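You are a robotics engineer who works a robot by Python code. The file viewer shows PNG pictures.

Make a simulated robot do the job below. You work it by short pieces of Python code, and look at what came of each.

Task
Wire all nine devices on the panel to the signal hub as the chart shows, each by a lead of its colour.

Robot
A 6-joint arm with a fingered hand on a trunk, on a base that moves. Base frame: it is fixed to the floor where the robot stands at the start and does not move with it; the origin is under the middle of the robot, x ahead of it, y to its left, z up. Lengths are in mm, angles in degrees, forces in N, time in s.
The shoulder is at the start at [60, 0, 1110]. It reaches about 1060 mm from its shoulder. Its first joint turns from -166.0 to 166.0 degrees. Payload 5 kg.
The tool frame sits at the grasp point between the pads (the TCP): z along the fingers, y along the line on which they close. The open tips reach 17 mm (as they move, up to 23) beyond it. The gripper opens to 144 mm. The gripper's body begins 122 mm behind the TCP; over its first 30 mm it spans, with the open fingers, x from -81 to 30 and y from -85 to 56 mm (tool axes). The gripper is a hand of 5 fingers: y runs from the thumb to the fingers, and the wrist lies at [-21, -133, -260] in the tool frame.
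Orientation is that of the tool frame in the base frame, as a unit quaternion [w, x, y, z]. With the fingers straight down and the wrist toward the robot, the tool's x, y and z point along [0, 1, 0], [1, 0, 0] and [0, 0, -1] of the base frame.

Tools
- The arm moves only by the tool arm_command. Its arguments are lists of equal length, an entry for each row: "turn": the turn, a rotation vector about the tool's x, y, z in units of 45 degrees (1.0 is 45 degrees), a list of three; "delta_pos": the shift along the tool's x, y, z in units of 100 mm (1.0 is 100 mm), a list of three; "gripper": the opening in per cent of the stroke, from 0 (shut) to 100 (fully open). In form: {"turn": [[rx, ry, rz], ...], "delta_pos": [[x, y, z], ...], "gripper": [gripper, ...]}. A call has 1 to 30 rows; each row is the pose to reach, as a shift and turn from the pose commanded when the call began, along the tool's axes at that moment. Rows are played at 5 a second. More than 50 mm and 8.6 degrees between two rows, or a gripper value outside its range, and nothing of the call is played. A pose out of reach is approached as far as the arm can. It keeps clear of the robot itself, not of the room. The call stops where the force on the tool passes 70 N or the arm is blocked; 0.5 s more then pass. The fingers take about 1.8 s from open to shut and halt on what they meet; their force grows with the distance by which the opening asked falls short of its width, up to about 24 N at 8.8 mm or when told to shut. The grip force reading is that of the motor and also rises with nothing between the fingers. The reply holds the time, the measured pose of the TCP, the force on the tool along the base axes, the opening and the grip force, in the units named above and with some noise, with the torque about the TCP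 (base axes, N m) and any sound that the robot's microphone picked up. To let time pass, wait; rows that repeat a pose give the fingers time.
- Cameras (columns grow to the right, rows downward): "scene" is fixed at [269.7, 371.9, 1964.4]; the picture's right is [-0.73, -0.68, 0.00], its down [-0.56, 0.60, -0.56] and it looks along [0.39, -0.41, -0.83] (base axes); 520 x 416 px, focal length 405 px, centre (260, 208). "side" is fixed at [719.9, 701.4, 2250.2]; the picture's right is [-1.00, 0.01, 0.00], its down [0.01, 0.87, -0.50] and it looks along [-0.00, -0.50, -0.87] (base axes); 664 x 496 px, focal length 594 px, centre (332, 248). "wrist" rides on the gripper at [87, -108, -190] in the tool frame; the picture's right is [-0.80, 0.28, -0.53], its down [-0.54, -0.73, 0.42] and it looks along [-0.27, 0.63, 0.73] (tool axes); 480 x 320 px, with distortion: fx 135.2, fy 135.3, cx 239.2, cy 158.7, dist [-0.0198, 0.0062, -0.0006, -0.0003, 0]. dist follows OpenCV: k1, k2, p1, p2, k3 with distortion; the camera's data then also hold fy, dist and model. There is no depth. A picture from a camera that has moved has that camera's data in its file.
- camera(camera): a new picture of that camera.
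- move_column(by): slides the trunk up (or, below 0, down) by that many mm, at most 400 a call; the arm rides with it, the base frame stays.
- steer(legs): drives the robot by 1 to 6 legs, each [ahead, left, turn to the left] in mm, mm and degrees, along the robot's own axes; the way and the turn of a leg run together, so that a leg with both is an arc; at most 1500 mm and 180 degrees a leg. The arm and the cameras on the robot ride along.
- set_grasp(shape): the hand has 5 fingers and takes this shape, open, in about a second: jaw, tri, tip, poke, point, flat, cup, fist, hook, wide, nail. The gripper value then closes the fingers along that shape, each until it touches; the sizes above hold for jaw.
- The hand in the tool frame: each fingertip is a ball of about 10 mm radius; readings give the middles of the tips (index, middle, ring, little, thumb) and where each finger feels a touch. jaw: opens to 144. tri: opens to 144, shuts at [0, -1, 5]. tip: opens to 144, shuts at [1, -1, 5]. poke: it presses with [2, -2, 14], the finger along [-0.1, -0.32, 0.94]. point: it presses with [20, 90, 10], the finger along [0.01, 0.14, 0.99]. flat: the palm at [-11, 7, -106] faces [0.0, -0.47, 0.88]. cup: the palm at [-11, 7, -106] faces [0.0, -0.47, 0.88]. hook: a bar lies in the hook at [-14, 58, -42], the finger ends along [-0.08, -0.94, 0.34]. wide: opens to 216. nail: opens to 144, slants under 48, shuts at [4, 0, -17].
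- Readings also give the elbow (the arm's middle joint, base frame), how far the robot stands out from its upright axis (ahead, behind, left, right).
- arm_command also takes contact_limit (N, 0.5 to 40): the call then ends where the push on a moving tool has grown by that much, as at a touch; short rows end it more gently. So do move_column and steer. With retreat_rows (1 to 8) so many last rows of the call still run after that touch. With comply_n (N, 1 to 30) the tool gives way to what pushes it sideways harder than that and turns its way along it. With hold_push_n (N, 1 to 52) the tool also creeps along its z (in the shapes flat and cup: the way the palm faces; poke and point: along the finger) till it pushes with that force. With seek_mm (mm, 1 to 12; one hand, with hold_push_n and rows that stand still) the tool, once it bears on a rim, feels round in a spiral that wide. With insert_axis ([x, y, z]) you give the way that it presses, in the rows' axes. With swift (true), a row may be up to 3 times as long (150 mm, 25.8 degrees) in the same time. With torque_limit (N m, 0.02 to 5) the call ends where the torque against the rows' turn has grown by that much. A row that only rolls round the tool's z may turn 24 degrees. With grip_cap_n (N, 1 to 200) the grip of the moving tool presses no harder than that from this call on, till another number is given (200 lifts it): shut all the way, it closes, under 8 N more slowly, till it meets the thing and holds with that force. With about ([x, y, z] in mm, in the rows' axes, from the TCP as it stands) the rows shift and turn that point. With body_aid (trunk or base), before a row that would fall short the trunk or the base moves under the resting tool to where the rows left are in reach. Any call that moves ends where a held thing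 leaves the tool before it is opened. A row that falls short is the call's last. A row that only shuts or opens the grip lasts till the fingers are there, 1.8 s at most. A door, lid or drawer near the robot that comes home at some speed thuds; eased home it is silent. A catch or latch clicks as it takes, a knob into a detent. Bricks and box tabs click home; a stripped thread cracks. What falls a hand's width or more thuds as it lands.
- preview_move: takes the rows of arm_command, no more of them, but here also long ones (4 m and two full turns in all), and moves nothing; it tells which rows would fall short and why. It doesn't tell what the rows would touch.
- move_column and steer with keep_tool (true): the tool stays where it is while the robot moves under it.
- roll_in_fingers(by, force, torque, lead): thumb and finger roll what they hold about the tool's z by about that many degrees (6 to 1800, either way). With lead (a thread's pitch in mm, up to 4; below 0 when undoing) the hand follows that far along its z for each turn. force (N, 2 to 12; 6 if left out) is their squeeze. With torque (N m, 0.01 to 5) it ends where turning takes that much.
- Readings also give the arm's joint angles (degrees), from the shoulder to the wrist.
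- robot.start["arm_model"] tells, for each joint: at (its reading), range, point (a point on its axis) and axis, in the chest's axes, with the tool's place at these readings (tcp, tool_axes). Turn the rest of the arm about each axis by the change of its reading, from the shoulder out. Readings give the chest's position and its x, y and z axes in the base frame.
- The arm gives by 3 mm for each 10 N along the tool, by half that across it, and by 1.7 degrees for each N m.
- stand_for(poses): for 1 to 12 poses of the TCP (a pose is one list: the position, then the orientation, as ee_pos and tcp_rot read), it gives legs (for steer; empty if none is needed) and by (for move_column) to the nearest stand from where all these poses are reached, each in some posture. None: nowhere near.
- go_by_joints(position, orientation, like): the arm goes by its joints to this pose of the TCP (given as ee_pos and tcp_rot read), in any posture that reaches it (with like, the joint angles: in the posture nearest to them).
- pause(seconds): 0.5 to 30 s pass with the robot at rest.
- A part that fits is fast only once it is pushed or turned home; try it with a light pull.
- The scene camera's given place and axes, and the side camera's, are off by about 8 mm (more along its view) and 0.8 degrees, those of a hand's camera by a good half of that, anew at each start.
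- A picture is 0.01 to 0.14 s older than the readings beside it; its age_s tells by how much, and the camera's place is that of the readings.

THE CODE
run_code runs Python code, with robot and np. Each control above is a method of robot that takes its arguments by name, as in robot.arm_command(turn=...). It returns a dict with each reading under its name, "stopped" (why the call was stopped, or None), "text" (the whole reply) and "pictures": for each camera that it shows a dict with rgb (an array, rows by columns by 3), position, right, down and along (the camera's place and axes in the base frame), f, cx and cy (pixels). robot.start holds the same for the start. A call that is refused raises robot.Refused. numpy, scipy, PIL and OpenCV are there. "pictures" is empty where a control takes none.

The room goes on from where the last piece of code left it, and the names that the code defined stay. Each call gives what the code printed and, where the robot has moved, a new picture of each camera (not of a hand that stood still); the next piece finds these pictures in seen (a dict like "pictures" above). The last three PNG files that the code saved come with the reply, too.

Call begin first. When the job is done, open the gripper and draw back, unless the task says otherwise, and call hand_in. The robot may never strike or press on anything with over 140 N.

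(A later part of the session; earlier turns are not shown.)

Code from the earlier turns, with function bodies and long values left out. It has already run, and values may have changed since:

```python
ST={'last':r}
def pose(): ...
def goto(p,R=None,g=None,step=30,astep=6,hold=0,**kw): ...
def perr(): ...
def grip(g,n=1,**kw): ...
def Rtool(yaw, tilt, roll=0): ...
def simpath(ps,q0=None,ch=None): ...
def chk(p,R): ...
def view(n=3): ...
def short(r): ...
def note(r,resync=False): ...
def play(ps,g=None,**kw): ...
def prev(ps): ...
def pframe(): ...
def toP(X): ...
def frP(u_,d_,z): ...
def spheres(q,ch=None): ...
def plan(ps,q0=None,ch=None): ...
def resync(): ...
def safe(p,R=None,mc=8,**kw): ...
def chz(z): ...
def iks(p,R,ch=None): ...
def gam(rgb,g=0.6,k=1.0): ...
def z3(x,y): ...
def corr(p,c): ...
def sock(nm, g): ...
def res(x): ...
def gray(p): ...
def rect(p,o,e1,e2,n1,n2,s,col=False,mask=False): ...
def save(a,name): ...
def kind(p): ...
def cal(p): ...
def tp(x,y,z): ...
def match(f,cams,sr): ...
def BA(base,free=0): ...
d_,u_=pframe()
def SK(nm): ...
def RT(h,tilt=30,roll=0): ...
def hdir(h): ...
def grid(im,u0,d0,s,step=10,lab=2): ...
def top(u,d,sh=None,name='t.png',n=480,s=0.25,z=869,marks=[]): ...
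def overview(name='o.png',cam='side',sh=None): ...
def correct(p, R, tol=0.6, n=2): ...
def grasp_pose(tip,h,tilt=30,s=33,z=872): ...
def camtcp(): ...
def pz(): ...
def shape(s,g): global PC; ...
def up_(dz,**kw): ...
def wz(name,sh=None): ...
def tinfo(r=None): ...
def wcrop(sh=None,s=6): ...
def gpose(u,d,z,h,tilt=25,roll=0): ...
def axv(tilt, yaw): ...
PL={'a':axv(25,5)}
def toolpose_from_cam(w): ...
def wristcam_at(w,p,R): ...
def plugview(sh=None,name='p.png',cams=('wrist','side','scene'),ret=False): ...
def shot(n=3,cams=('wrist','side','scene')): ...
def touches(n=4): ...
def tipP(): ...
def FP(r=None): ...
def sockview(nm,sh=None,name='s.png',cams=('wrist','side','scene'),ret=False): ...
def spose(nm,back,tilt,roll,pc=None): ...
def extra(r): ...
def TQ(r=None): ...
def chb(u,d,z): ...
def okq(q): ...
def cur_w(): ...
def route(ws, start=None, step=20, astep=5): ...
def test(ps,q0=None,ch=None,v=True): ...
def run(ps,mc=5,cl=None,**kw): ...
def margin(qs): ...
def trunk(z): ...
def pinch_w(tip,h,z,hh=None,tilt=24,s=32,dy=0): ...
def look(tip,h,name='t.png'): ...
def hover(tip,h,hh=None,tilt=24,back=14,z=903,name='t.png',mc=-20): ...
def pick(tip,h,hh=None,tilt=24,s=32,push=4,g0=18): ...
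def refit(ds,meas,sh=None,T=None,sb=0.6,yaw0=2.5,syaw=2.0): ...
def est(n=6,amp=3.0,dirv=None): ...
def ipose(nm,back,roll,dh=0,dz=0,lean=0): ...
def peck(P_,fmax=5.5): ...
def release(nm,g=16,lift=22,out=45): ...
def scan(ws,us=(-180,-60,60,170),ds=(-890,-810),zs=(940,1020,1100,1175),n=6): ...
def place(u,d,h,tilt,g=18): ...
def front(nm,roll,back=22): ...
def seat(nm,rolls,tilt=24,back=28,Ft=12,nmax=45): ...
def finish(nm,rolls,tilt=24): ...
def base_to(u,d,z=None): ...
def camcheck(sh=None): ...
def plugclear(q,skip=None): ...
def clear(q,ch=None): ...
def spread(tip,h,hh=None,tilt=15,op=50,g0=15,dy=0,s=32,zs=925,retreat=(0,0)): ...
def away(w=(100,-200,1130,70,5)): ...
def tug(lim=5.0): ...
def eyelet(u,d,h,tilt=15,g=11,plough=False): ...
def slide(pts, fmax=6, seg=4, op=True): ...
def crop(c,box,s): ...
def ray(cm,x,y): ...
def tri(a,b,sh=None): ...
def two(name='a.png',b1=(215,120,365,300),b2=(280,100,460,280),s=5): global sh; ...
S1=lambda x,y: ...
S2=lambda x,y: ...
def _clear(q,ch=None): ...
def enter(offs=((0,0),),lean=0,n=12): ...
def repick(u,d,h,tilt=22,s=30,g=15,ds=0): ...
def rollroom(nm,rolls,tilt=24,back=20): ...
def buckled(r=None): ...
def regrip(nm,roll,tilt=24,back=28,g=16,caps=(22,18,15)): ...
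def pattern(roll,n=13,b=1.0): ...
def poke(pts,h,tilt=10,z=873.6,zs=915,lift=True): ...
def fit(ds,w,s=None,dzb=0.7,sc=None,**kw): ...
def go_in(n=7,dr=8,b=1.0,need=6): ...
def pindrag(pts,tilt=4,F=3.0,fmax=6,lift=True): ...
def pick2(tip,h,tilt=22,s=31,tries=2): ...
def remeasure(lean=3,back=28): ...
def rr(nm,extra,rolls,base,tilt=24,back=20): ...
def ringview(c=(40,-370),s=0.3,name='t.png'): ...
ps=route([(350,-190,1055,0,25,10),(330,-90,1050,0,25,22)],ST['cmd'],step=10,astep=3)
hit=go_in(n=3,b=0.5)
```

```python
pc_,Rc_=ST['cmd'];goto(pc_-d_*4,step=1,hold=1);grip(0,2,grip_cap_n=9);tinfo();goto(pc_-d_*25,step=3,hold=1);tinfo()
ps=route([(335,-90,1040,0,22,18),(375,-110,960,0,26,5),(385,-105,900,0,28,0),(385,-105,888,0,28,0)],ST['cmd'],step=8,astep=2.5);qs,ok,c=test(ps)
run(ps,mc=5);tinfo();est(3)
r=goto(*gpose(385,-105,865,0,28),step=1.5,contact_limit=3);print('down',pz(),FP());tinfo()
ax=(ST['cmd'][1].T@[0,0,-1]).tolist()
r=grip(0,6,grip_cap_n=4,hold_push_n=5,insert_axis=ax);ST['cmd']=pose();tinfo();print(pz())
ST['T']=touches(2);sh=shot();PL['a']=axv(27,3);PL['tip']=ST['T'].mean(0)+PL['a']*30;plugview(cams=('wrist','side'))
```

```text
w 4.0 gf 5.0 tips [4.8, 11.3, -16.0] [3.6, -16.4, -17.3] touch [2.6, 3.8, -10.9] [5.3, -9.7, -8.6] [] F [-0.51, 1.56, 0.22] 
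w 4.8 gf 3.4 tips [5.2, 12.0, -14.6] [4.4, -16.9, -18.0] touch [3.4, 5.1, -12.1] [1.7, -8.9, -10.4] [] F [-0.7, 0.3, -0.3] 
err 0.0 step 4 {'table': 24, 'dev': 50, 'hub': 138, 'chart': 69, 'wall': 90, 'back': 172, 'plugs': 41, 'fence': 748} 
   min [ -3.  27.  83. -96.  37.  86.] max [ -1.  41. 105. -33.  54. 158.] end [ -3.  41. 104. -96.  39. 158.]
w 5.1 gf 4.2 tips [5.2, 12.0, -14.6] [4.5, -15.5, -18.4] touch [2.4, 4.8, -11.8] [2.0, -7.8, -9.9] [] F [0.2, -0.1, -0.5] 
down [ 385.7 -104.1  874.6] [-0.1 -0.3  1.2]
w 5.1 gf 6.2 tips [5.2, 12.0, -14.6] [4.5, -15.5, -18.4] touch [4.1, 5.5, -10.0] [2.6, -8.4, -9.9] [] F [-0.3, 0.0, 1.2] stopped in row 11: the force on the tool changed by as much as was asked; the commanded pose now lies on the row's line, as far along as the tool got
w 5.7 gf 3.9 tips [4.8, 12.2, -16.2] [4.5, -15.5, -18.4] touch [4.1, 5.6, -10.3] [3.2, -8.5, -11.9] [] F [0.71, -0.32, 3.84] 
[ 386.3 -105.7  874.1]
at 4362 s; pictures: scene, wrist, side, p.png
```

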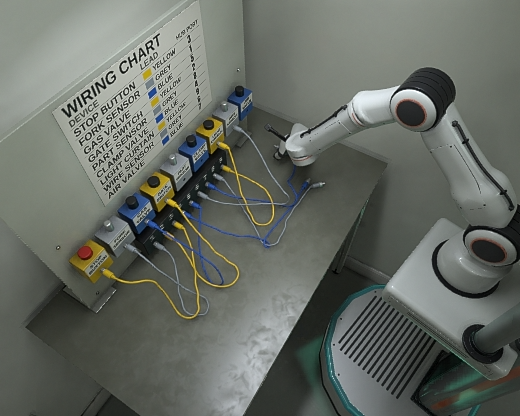

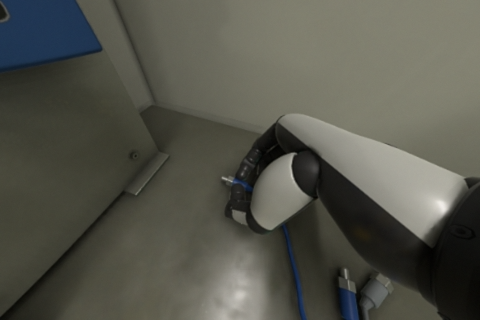

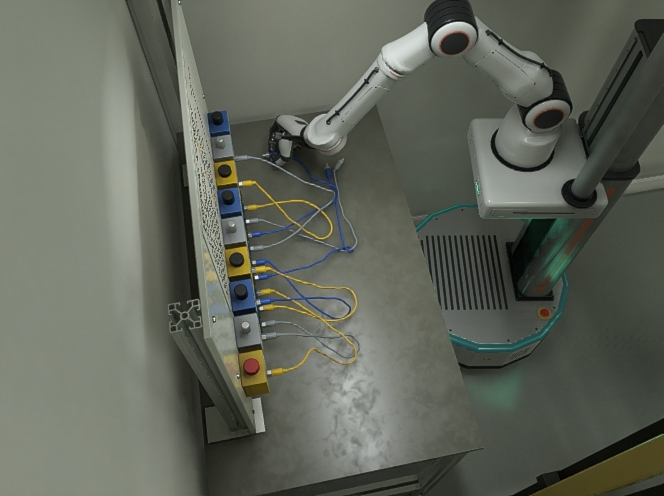

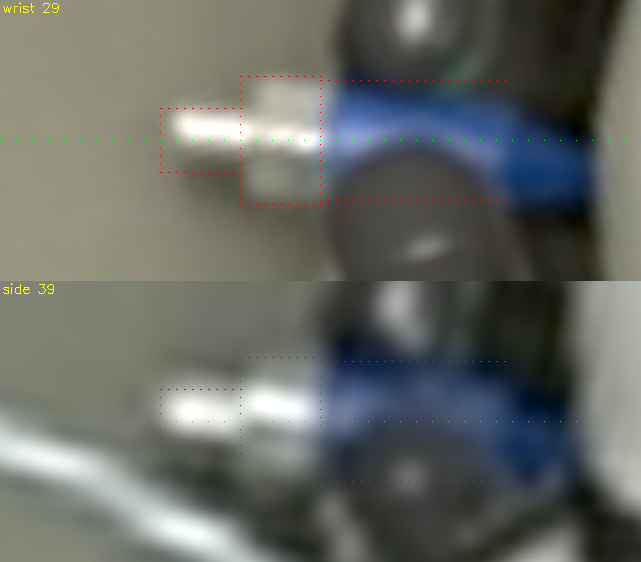

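```python
def reseat(tilt,g=9,push=5):
    ax=(ST['cmd'][1].T@[0,0,-1]).tolist()
    r=grip(g,4,grip_cap_n=7,hold_push_n=push,insert_axis=ax);ST['cmd']=pose();tinfo();print(pz())
    r=grip(0,3,grip_cap_n=7,hold_push_n=push,insert_axis=ax);ST['cmd']=pose();tinfo();print(pz())
    if not 6<r['gripper_width']<13: return False
    r=up_(7,step=2.5,hold=1);grip(0,3,grip_cap_n=14);r=grip(0,4,grip_cap_n=30);tinfo();up_(8,step=3,hold=1)
    T=touches(2);PL['a']=axv(tilt-1,3);PL['tip']=T.mean(0)+PL['a']*30+np.cross(PL['a'],[0,1,0])*0.5;ST['T']=T;print(T)
    return True
print(reseat(28));grip(0,3,grip_cap_n=18);tinfo()
sh=shot();plugview(cams=('wrist','side'))
```

```text
w 12.4 gf 0.2 tips [5.8, 15.5, -15.6] [3.7, -21.1, -18.0] touch [-0.3, 7.8, -8.7] [-1.2, -12.6, -8.6] [] F [0.06, -0.16, 0.65] 
[ 385.5 -104.1  871.9]
w 10.5 gf 6.6 tips [4.8, 12.8, -17.1] [4.3, -17.2, -18.9] touch [4.6, 5.4, -14.0] [0.4, -13.6, -13.1] [] F [-0.31, 0.83, 3.86] 
[ 385.2 -104.7  870.9]
w 6.7 gf 10.7 tips [5.2, 12.3, -15.7] [3.7, -16.2, -18.6] touch [3.6, 4.7, -14.5] [1.9, -8.3, -15.2] [] F [0.02, -0.06, -0.3] 
[[  3.8   5.4 -14.1]
 [  1.8  -7.3 -14.9]]
True
w 6.5 gf 8.9 tips [5.2, 12.3, -15.7] [3.7, -16.2, -18.6] touch [4.0, 4.1, -14.0] [1.5, -7.7, -15.1] [] F [0.09, 0.0, 0.1]
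at 4371 s; pictures: scene, wrist, side, p.png
```

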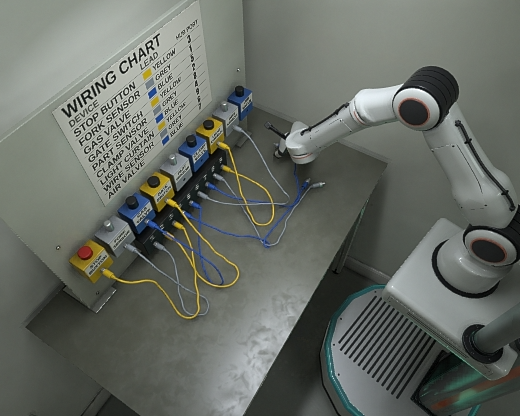

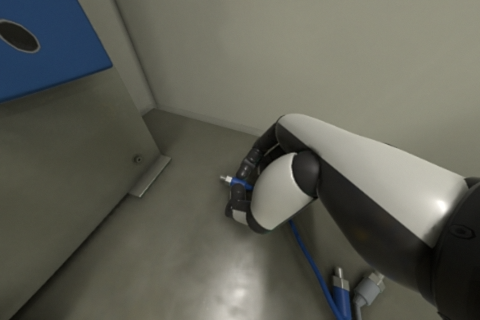

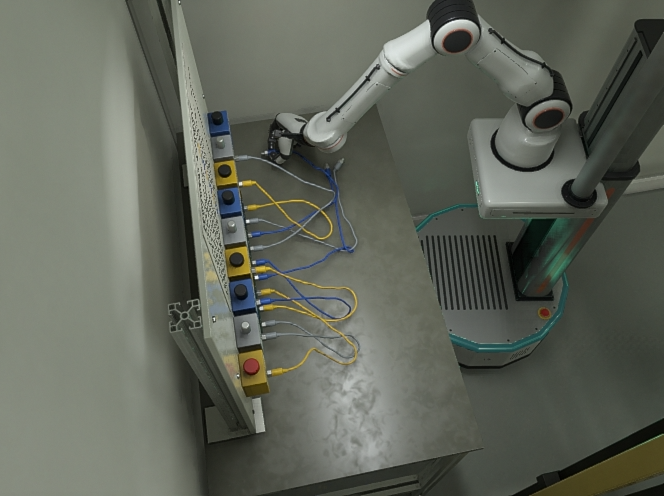

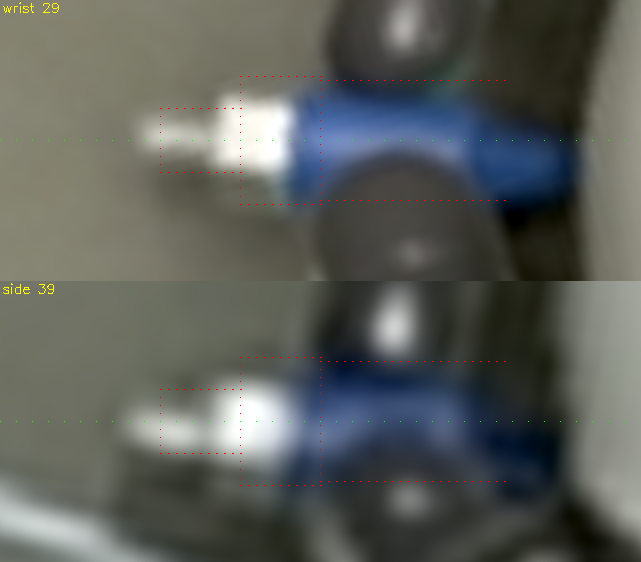

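```python
PL['tip']=PL['tip']+PL['a']*3.3
ps=route([(385,-105,900,0,28,0),(375,-115,960,0,27,5),(335,-100,1045,0,26,22)],ST['cmd'],step=8,astep=2.5);run(ps,mc=5)
front('d9',22)
```

```text
touch [[4.1, 5.2, -14.0], [2.0, -8.2, -15.0]] w 6.4
t 4385.5 p [918.8, -338.2, 1032.3] F [-0.1, -1.1, -0.9] w 6.4 gf 8.0 q [-1.7, 30.2, 0.0, 87.9, -35.1, 48.3, 98.7]  {'mean force': [-0.05, -0.03, -0.01], 'touch': [[4.0, 5.1, -14.2], None, None, None, [1.9, -8.0, -14.6]]}
at 4386 s; pictures: scene, wrist, side, p.png
```

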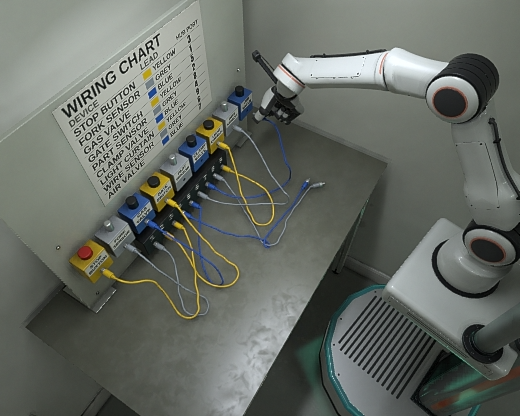

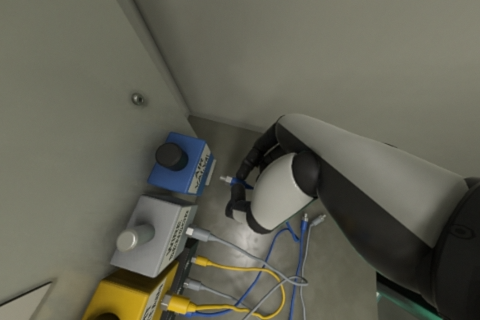

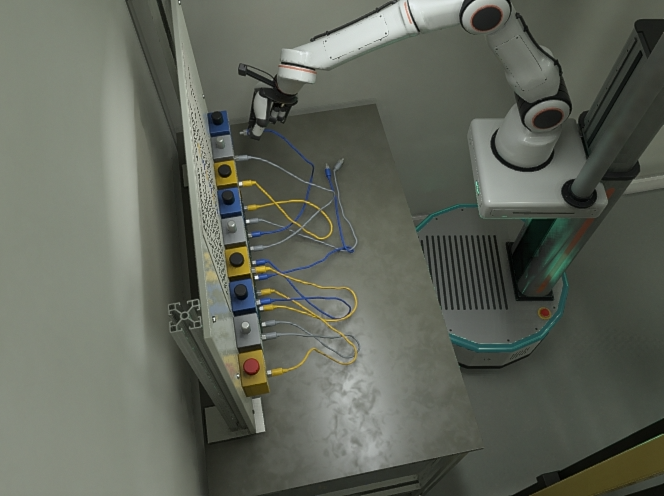

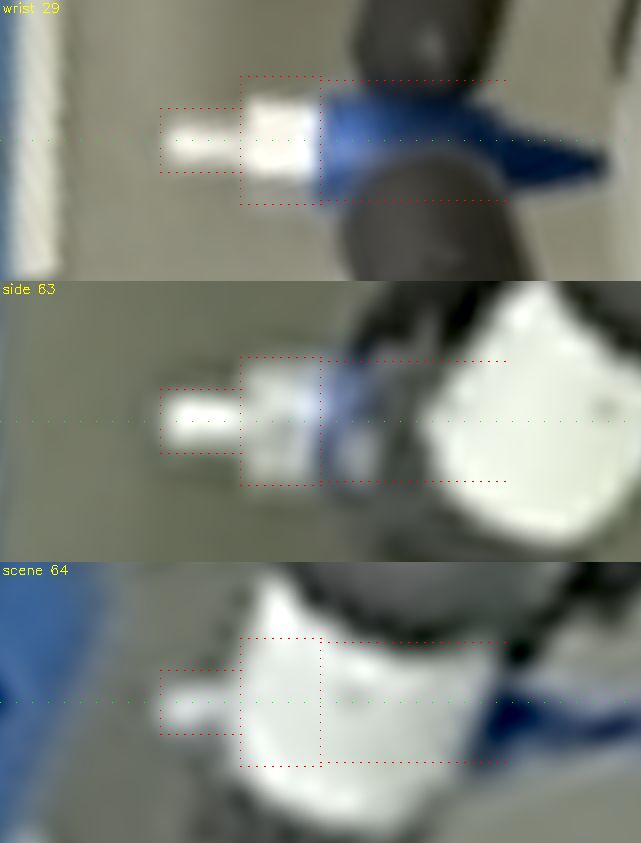

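```python
fit(0.4,[(4,-0.6),(15,-0.9),(22,-1.3),(50,-2.9)],[(4,0.3),(15,-0.1),(23,-0.5)],sc=[(3,-0.4),(44,-2.8),(52,-3.2)],yaw0=2,syaw=2.5)
hit=go_in(n=3,b=0.5);print(hit)
```

```text
dy,dz [-0.3 -0.4] bias [-0.2  0.4 -0.3] tip [32.  -3.   0.4] tilt 23.7 yaw 1.8
roll 22.0 lean 0 room 17.9
est [-0.2 -0.  -0.2]
(-0.06, 0.5) k 1.8 span 2.4 [-0.3 -0.1  1.8  3.1  4.6  5.7] [ 1.3 -5.7 -0.9] 5.4
(-0.22, 1.79) k 7.2 span 4.8 [-0.1  0.6  1.   1.5 -0.1  0.1  0.6  1.5  2.1  3.4  3.8  4.   4.1  5.2  4.3] [-1.3 -4.3 -0.1] 4.5
hit True [ 329.3    4.4 1046.6]
w 4.5 gf 18.2 tips [5.6, 12.6, -16.7] [3.9, -16.2, -18.7] touch [2.3, 4.6, -9.6] [3.1, -9.0, -7.7] [] F [-4.42, 0.44, -0.14] 
True
at 4414 s; pictures: scene, wrist, side, s.png
```

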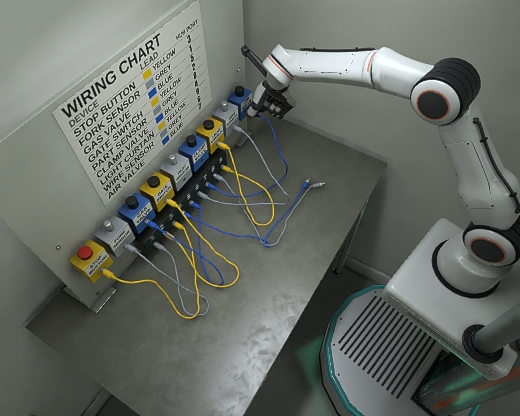

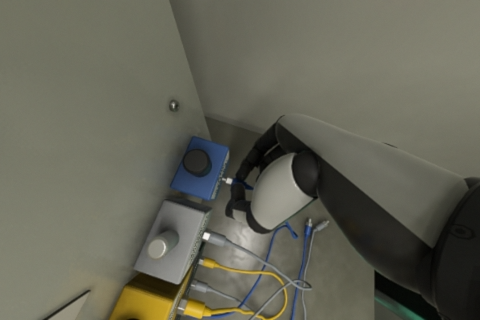

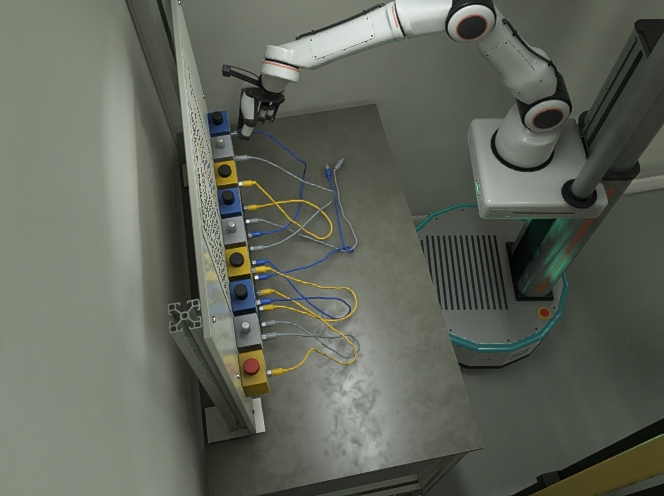

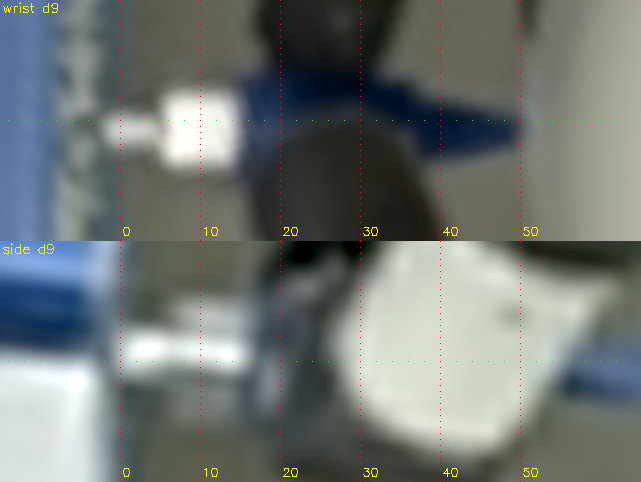

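```python
o=rollroom('d9',[22,32,42])
if min(o.values())>4: finish('d9',[22,32,42])
```

```text
d9 22 0.0 {'dev': 12, 'hub': 123, 'chart': 44, 'plugs': 35, 'table': 166}
d9 32 0.0 {'dev': 12, 'hub': 131, 'chart': 43, 'plugs': 42, 'table': 159}
d9 42 0.0 {'dev': 12, 'hub': 138, 'chart': 43, 'plugs': 49, 'table': 152}
est [-1.4 -1.   0.6]
pre [ 0.2 -0.4  0.2] None w 7.0 gf 18.6 tips [4.5, 13.1, -16.5] [2.7, -15.5, -18.0] touch [3.6, 5.5, -15.3] [2.2, -8.0, -15.3] [] F [-0.23, -0.59, -0.12] 
22:1.3/1 22:2.6/3 22:3.9/6 32:5.2/9 42:5.9/10 32:6.4/9 22:7.1/11 32:7.3/12 42:7.3/10 32:7.8/11 22:8.1/10 32:8.6/8 42:9.5/8 SNAP 32:10.5/8 22:11.5/9 32:12.4/11 42:12.7/11 32:12.9/11 22:13.2/11
o [ 0.4 13.2  1.9] F [ -0.9 -10.9   3.5] w 8.0
tug held 6.1 N at 7.6 mm, push again -8.8 {}
DONE ['d1', 'h1', 'd2', 'h2', 'h3', 'd3', 'h4', 'h5', 'd4', 'h6', 'h7', 'h8', 'h9', 'd7', 'd8', 'd9']
at 4462 s; pictures: scene, wrist, side, s.png
```

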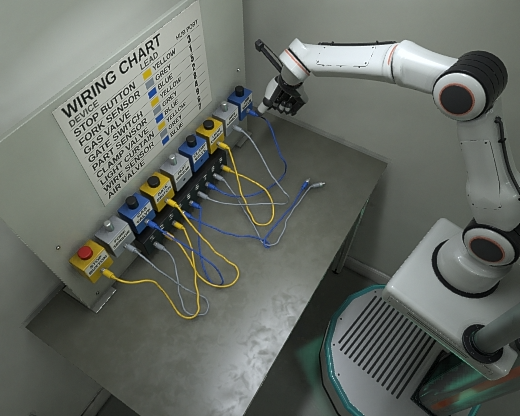

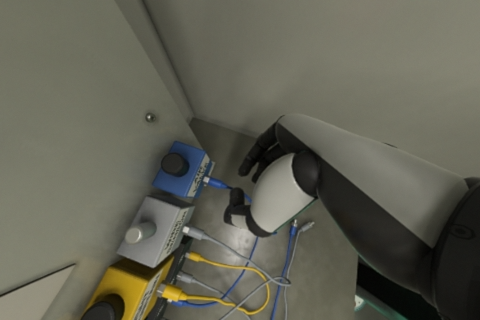

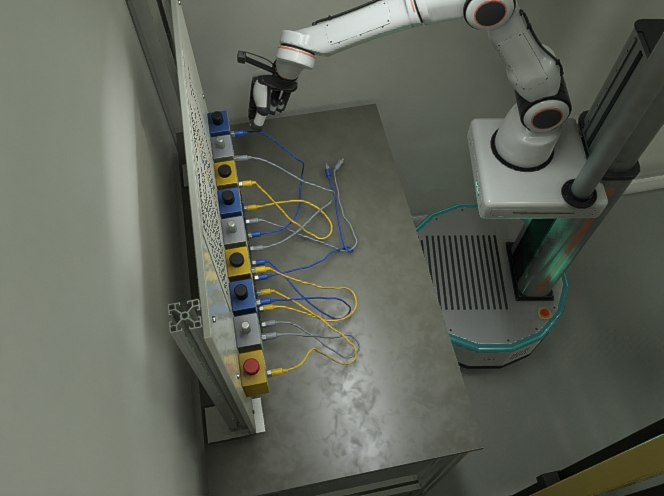

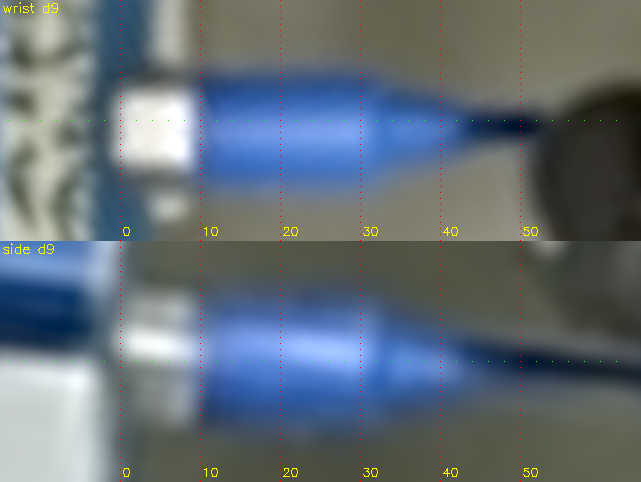

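```python
c=pz();run(route([(c[0]+5,-150,1120,5,22,20),(300,-280,1120,10,22,0)],ST['cmd'],step=25,astep=6),mc=0)
base_to(60,-970,1080)
run(route([(300,-280,1120,10,22,0),(290,-390,1000,10,15,0)],ST['cmd'],step=20,astep=4),mc=0);est(2)
sh=shot();overview();sh['wrist']=wristcam_at(sh['wrist'],*sh['cmd']);top(270,-270,sh,n=600,s=0.3)
```

```text
base [  63.7 -970.     0. ] 0.4  {}
at 4474 s; pictures: scene, wrist, side, o.png, t.png
```

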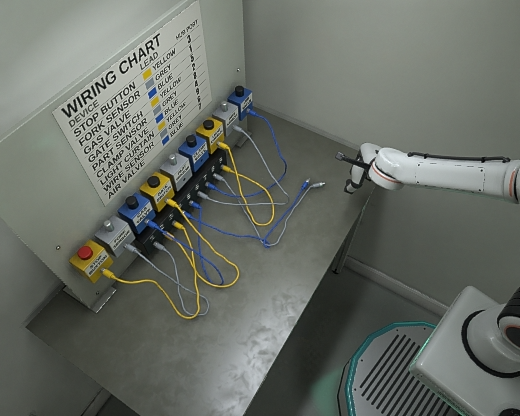

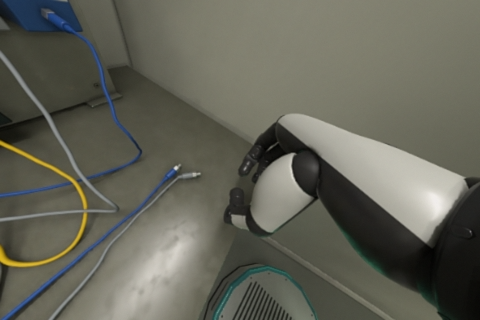

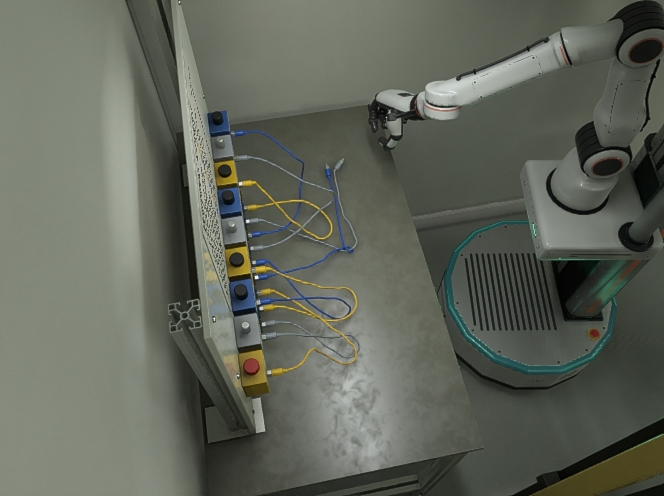

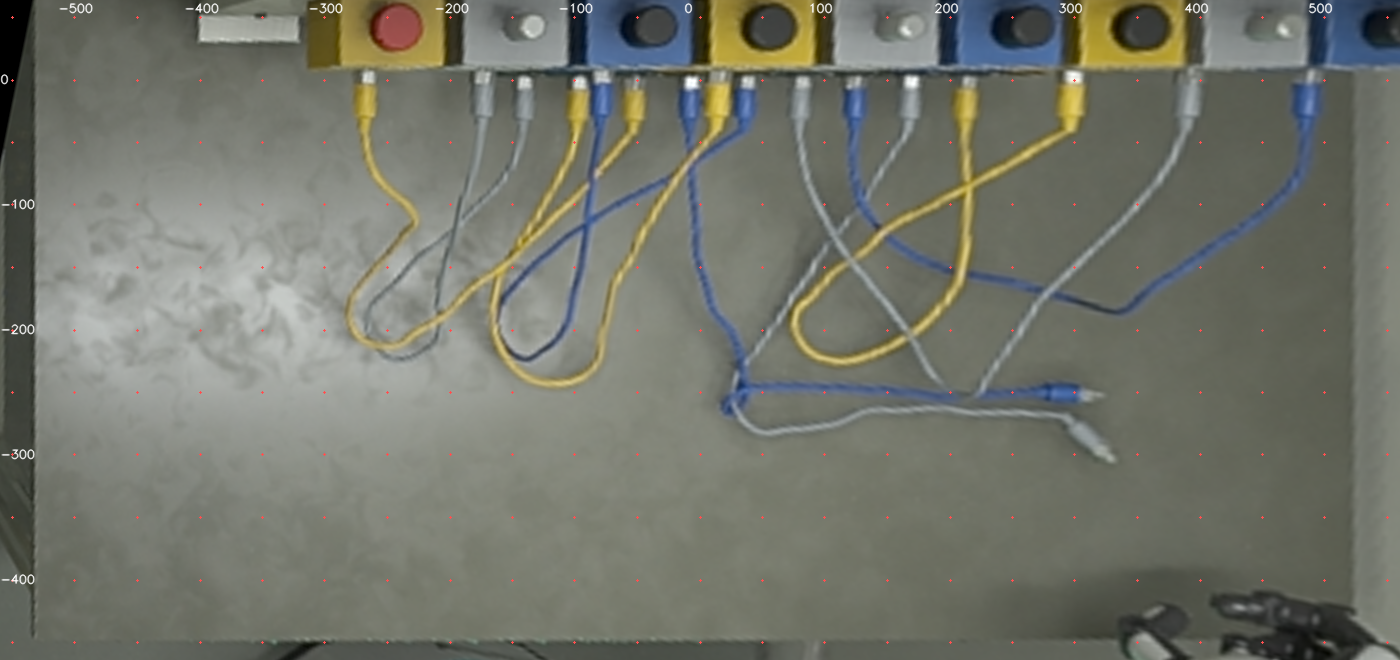

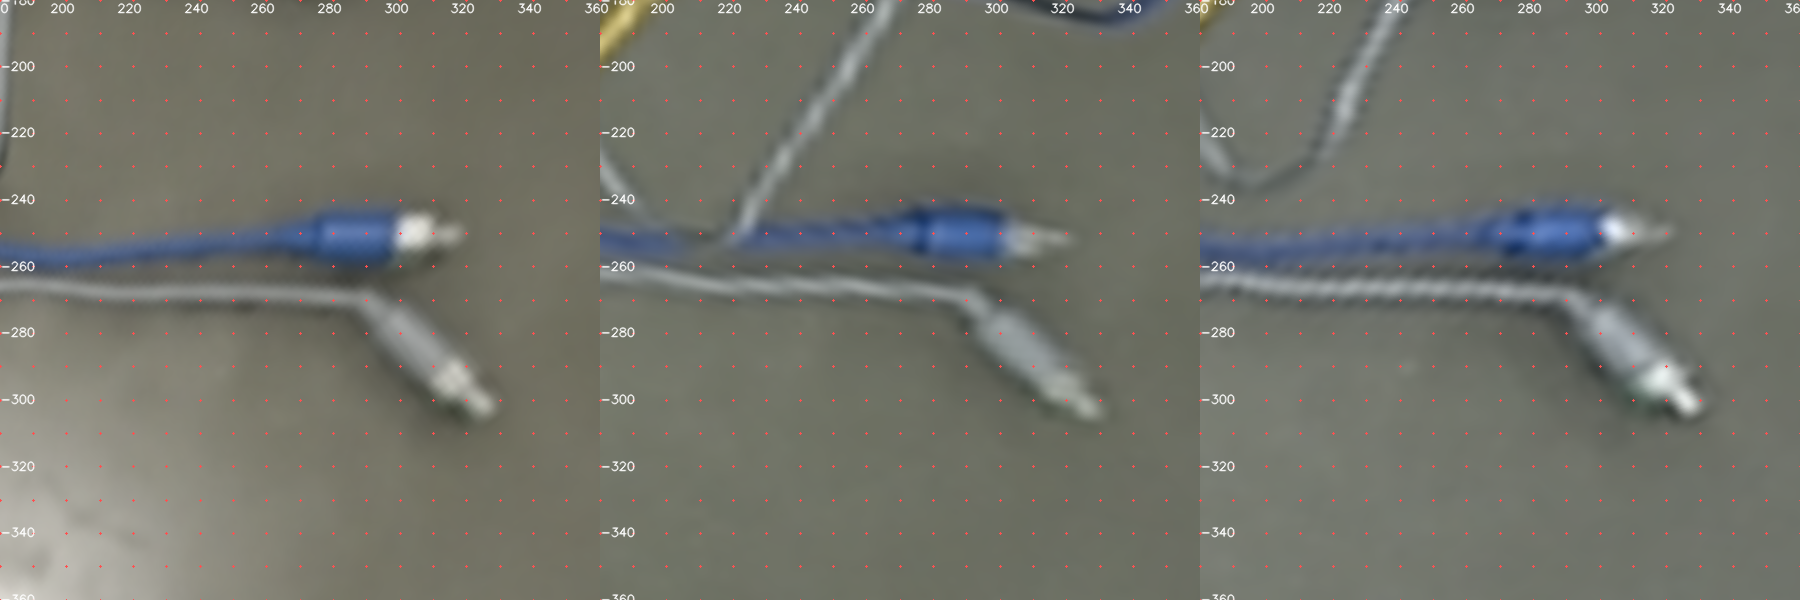

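```python
tip=(330,-304.5);h=-133
base_to(0,-975,970)
ws=[(300,-330,960,40,6),pinch_w(tip,h,905,h+180,4,29)]
ps=route(ws,ST['cmd'],step=12,astep=3)
full=ps+route([ws[-1],pinch_w(tip,h,872,h+180,4,29),(309,-285,892,47,4),(280,-345,895,70,4),(215,-375,892,116,4),(215,-375,872,116,4)],step=10,astep=3)
qs,ok,c=test(full);print(ok)
if ok: run(ps,mc=0);est(3);look(tip,h)
```

```text
base [  -4.7 -974.     0. ] -0.2  {}
err 0.0 step 8 {'table': 9, 'dev': 239, 'hub': 272, 'chart': 277, 'wall': 145, 'back': 380, 'plugs': 194, 'fence': 567} 
   min [  11.    2.   93.  -48.   28. -102.] max [ 24.  24. 107.  29.  63.  67.] end [  24.   21.  100.   29.   60. -102.]
True
at 4486 s; pictures: scene, wrist, side, t.png
```

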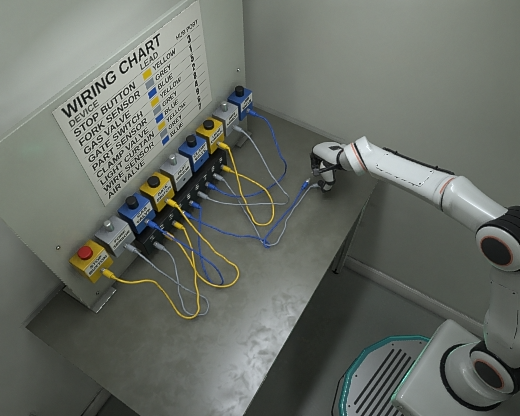

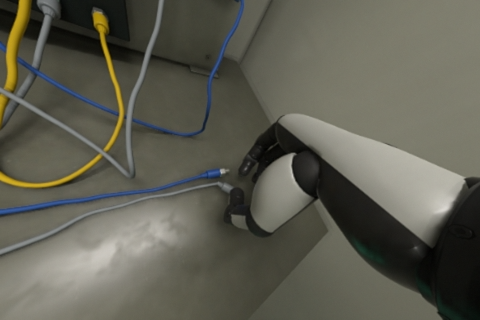

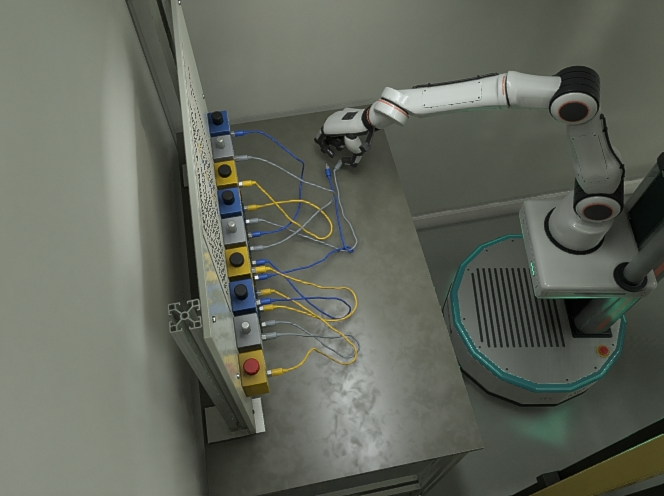

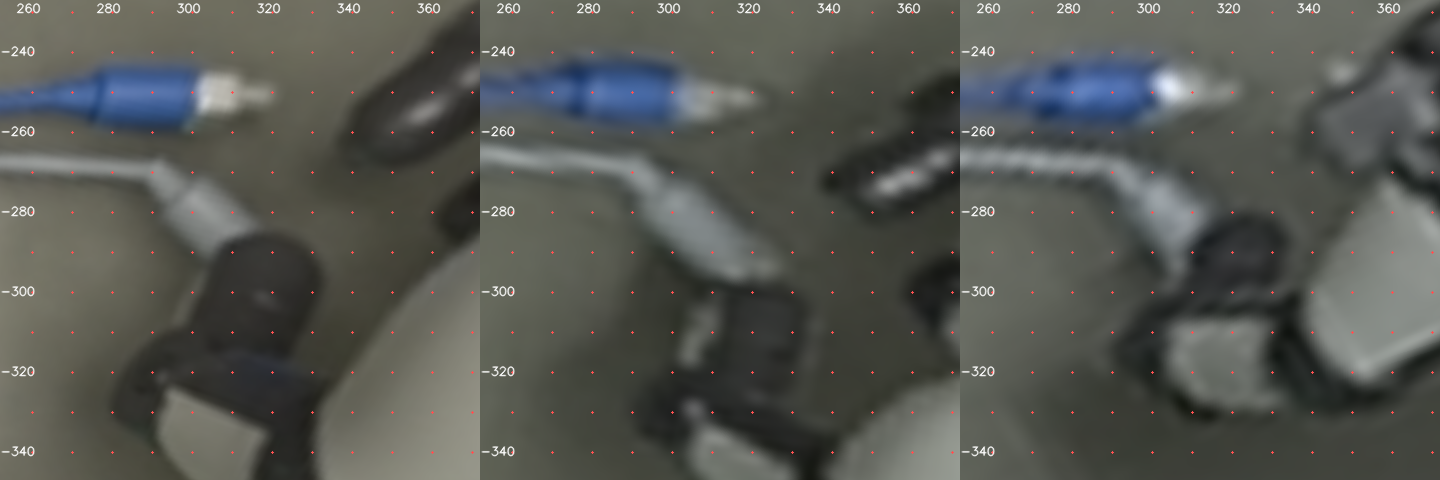

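```python
tip=(330.5,-304.5);h=-133
ok=pick(tip,h,h+180,4,29);print(ok)
if ok:
    grip(0,3,grip_cap_n=18)
    ps=route([(309,-285,890,47,4),(285,-335,893,70,4),(255,-352,892,122,4),(255,-352,882,122,4)],ST['cmd'],step=10,astep=3);qs,ok2,c=test(ps)
    if ok2:
        run(ps,mc=0);tinfo();est(2);place(255,-352,122,4)
        run(route([(255,-352,940,122,4),(220,-370,985,60,10),(190,-400,975,10,20)],ST['cmd'],step=15,astep=4),mc=0);est(3)
sh=shot();overview()
```

```text
down [[8.8, 18.0, -5.7], None, None, None, [-2.9, -16.8, -6.1]] [ 308.2 -285.2  872. ]
w 10.8 gf 7.5 tips [5.7, 13.9, -16.8] [3.4, -16.7, -17.9] touch [5.4, 7.8, -13.1] [2.9, -7.5, -15.5] [] F [0.34, -0.65, 3.27] 
w 7.5 gf 23.9 tips [4.8, 13.3, -15.8] [3.1, -16.3, -18.0] touch [3.5, 6.8, -14.9] [3.2, -7.9, -16.8] [] F [0.05, -0.09, -0.01] 
True
err 0.0 step 8 {'table': 19, 'dev': 243, 'hub': 273, 'chart': 277, 'wall': 129, 'back': 380, 'plugs': 198, 'fence': 594} 
   min [  15.   17.   87.  -24.   28. -107.] max [ 26.  28. 103.  28.  72.  23.] end [  26.   28.   87.   22.   71. -107.]
w 6.7 gf 18.5 tips [5.7, 12.1, -15.2] [3.4, -15.5, -16.4] touch [4.3, 6.0, -15.4] [3.7, -6.9, -16.2] [] F [0.6, 0.2, 0.8] 
placed [ 254.5 -352.6  870.7]
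at 4523 s; pictures: scene, wrist, side, o.png
```

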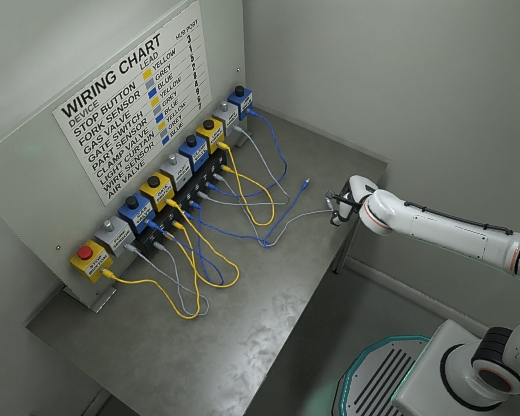

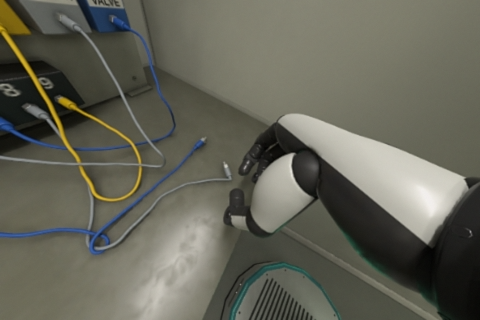

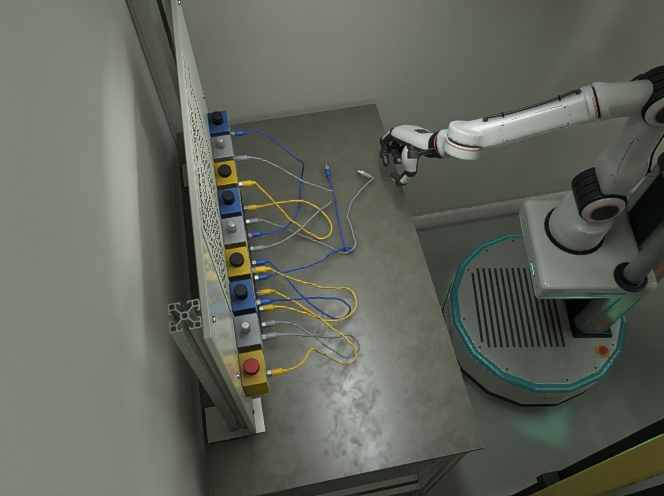

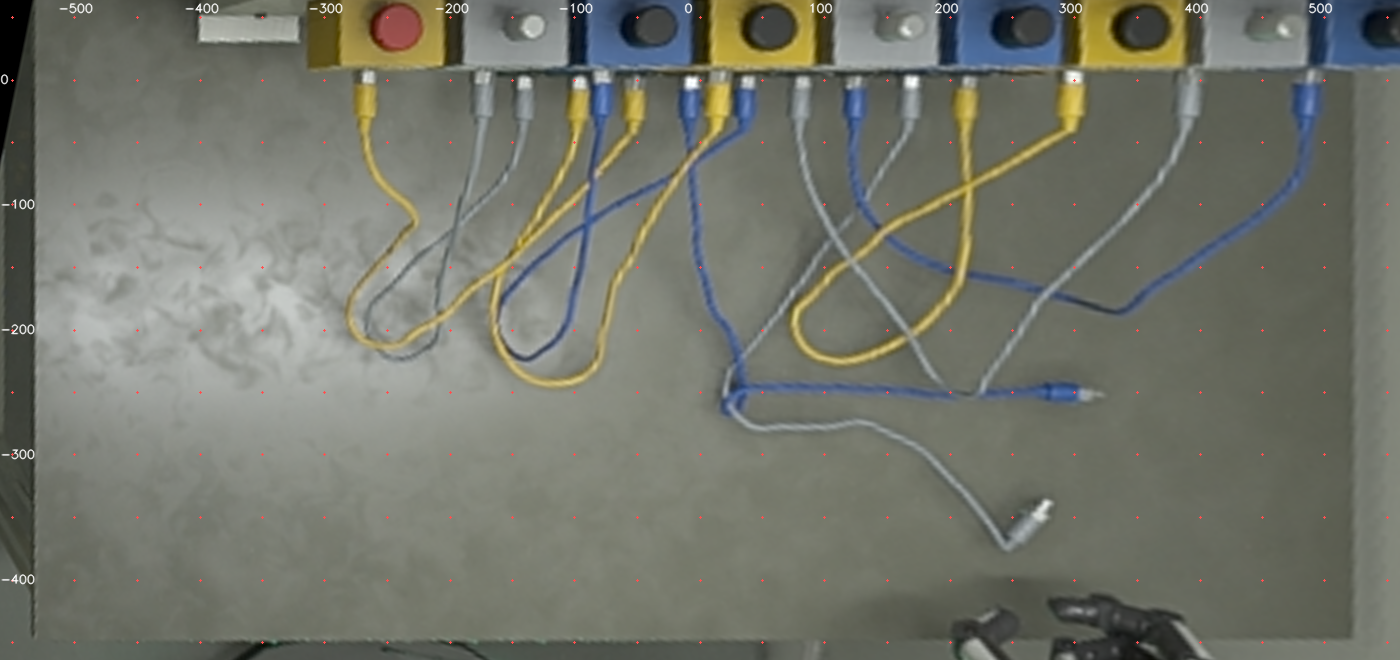

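```python
tip=(281,-336);h=-42
run(route([(220,-390,950,-25,25),pinch_w(tip,h,903,None,26,46,-6)],ST['cmd']));est(3);look(tip,h)
```

```text
at 4529 s; pictures: scene, wrist, side, t.png
```

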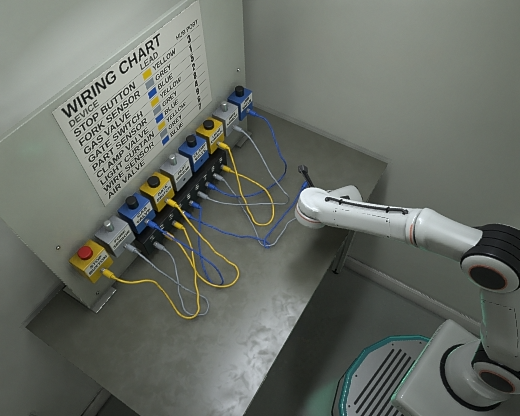

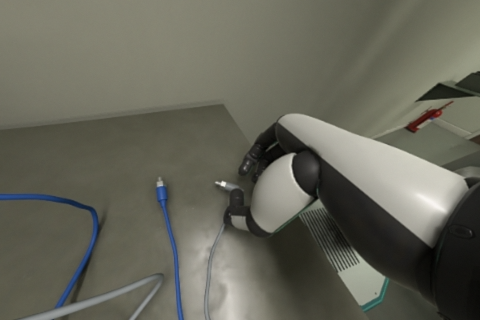

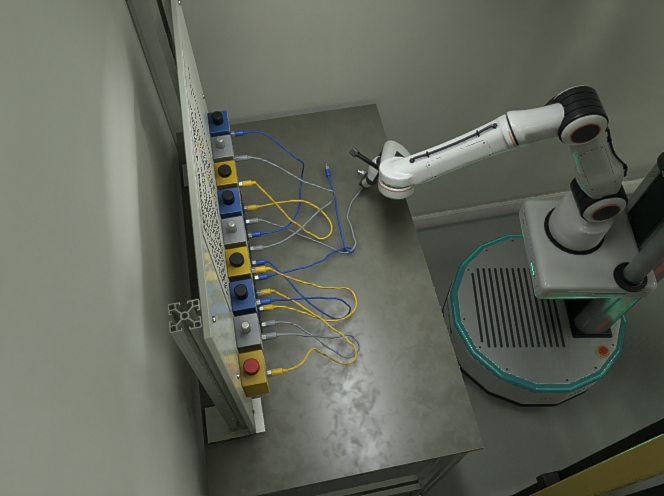

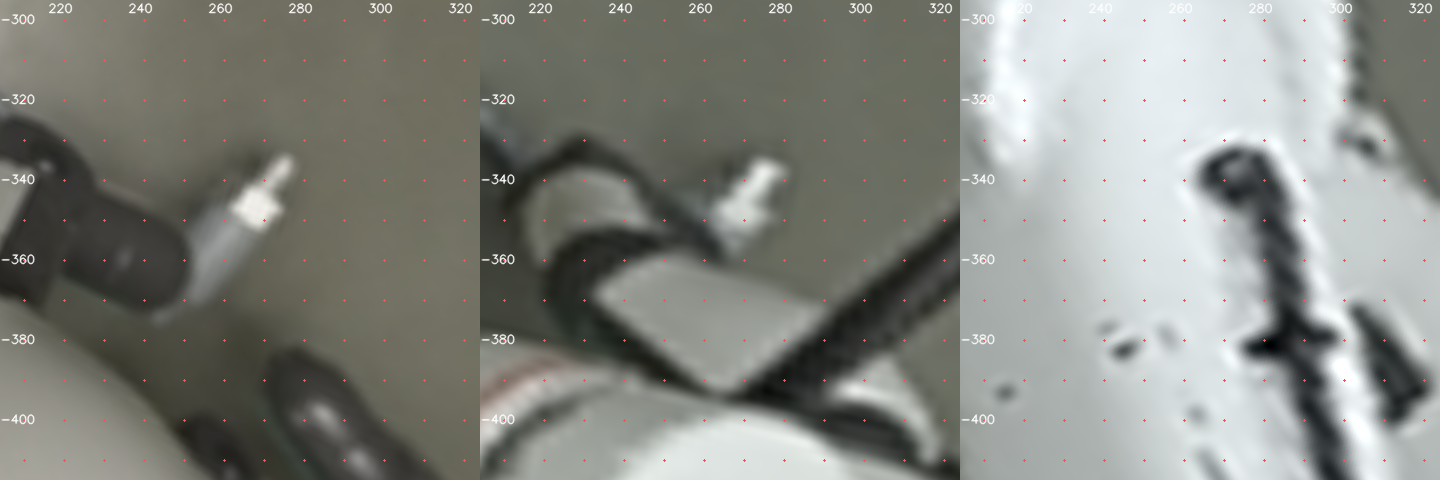

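```python
tip=(276.5,-333.5);h=-38
ok=pick(tip,h,None,26,30,push=5);print(ok)
if ok:
    grip(0,3,grip_cap_n=18);tinfo()
    ps=route([(255,-360,900,-38,26),(190,-400,935,-25,26),(70,-400,990,-5,25),(10,-330,1030,0,25)],ST['cmd'],step=10,astep=2.5);test(ps);run(ps,mc=5);tinfo()
    sh=shot();overview()
```

```text
down [None, None, None, None, [-3.1, -17.6, -7.7]] [ 258.7 -357.8  872.9]
w 9.7 gf 6.9 tips [5.6, 13.4, -15.8] [3.8, -18.3, -17.7] touch [3.8, 5.0, -15.1] [3.3, -13.1, -10.9] [] F [-0.06, 0.51, 4.15] 
w 6.5 gf 10.6 tips [4.9, 11.9, -14.9] [3.0, -17.5, -18.3] touch [3.6, 5.8, -14.0] [6.3, -8.9, -12.3] [] F [0.09, -0.21, -0.2] 
True
w 6.6 gf 8.0 tips [4.6, 11.9, -16.5] [4.5, -17.3, -16.8] touch [4.3, 5.5, -14.3] [4.7, -9.6, -14.6] [] F [-0.09, -0.05, -0.03] 
err 0.0 step 2 {'table': 28, 'dev': 272, 'hub': 290, 'chart': 319, 'wall': 237, 'back': 422, 'plugs': 223, 'fence': 446} 
   min [-27.  -4.  99. -72.  76. 107.] max [ -4.  23. 117. -69.  81. 130.] end [-27.   5. 101. -69.  81. 107.]
w 5.5 gf 8.3 tips [5.3, 12.2, -15.2] [4.6, -16.5, -17.6] touch [3.6, 5.0, -13.0] [5.8, -8.5, -12.9] [] F [-0.5, 0.6, -0.2]
at 4553 s; pictures: scene, wrist, side, o.png
```

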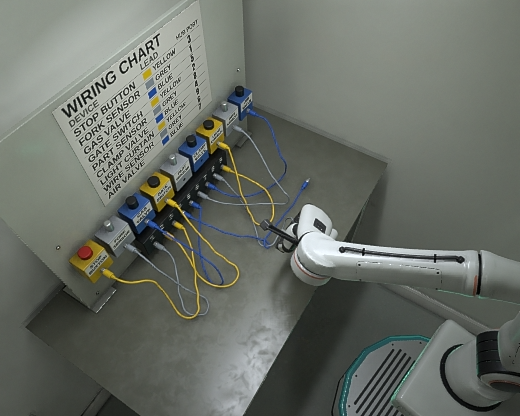

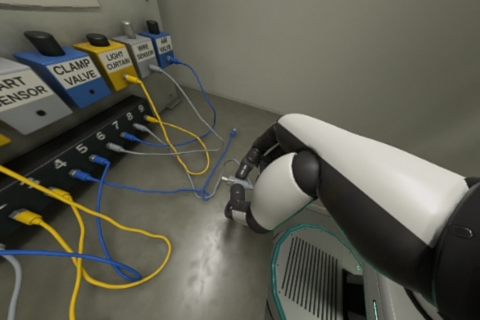

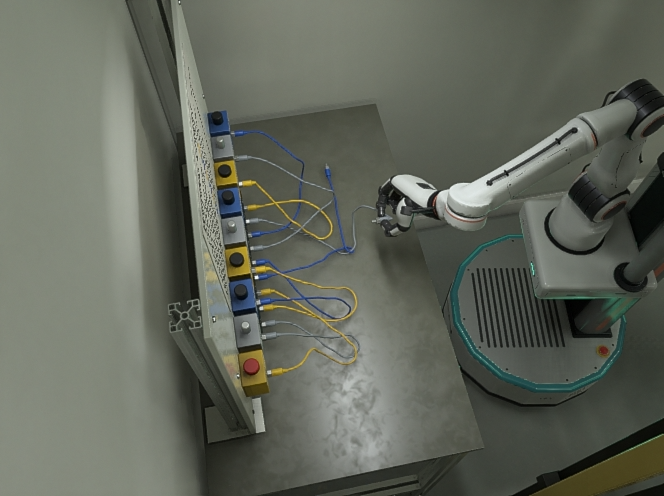

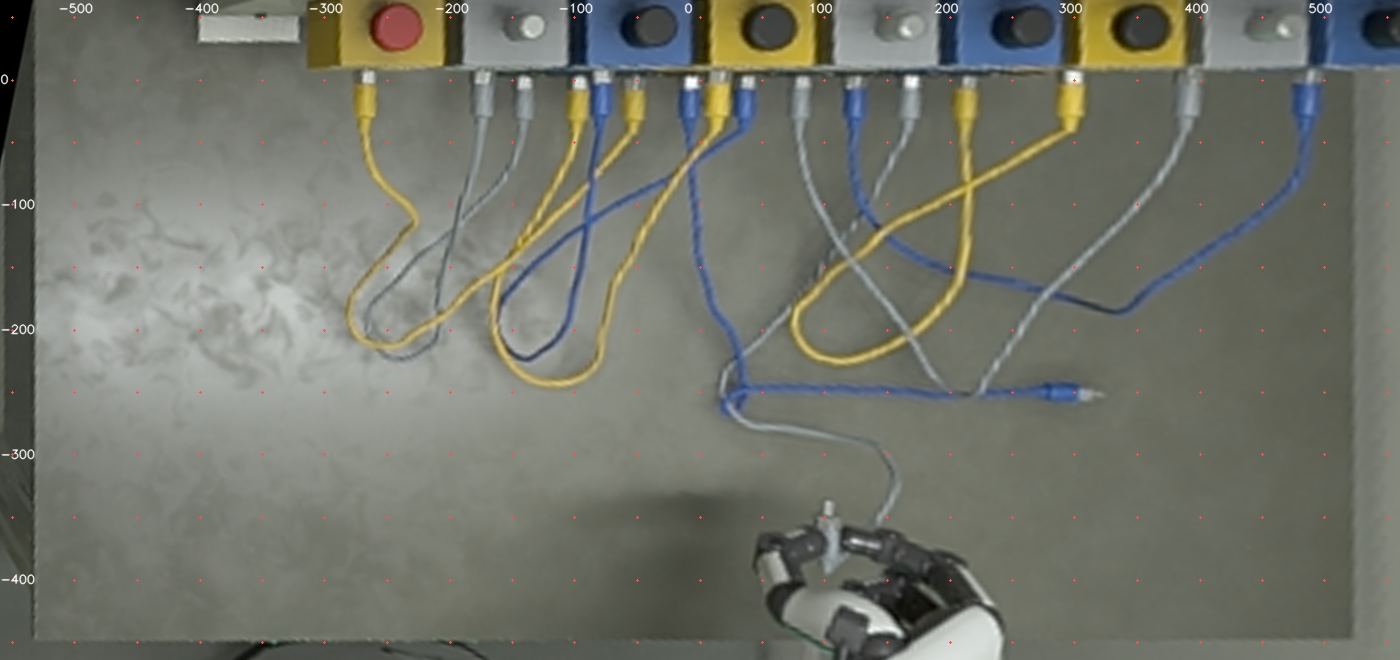

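```python
trunk(1165)
ps=route([(10,-330,1030,0,25),(0,-190,1055,0,25,15)],ST['cmd'],step=10,astep=3);run(ps,mc=5)
base_to(-25,-825,1165)
ps=route([(0,-190,1055,0,25,15),(2,-90,1050,0,25,25)],ST['cmd'],step=10,astep=3);test(ps);run(ps,mc=5)
rollroom('d5',[12,22,32,42])
front('d5',25)
```

```text
base [ -21.3 -821.     0. ] 0.2  {}
err 0.0 step 2 {'table': 170, 'dev': 82, 'hub': 102, 'chart': 117, 'wall': 453, 'back': 220, 'plugs': 58, 'fence': 513} 
   min [-18.  10.  98. -53.  48. 107.] max [-12.  23. 117. -35.  50. 123.] end [-12.  23.  98. -35.  48. 107.]
d5 12 0.0 {'dev': 12, 'hub': 61, 'chart': 44, 'plugs': 29, 'table': 173}
d5 22 0.0 {'dev': 12, 'hub': 54, 'chart': 43, 'plugs': 35, 'table': 166}
d5 32 0.0 {'dev': 12, 'hub': 47, 'chart': 44, 'plugs': 42, 'table': 159}
d5 42 0.0 {'dev': 12, 'hub': 41, 'chart': 43, 'plugs': 49, 'table': 152}
touch [[3.2, 5.1, -12.9], [3.8, -9.0, -14.0]] w 5.8
t 4574.3 p [858.2, -13.7, 1030.3] F [0.4, -0.2, -0.4] w 5.8 gf 7.7 q [-12.9, 29.3, 0.0, 88.3, -35.8, 54.1, 106.2]  {'mean force': [-0.27, 0.21, -0.41], 'touch': [[3.5, 5.6, -12.9], None, None, None, [3.7, -9.1, -13.9]]}
at 4575 s; pictures: scene, wrist, side, p.png
```

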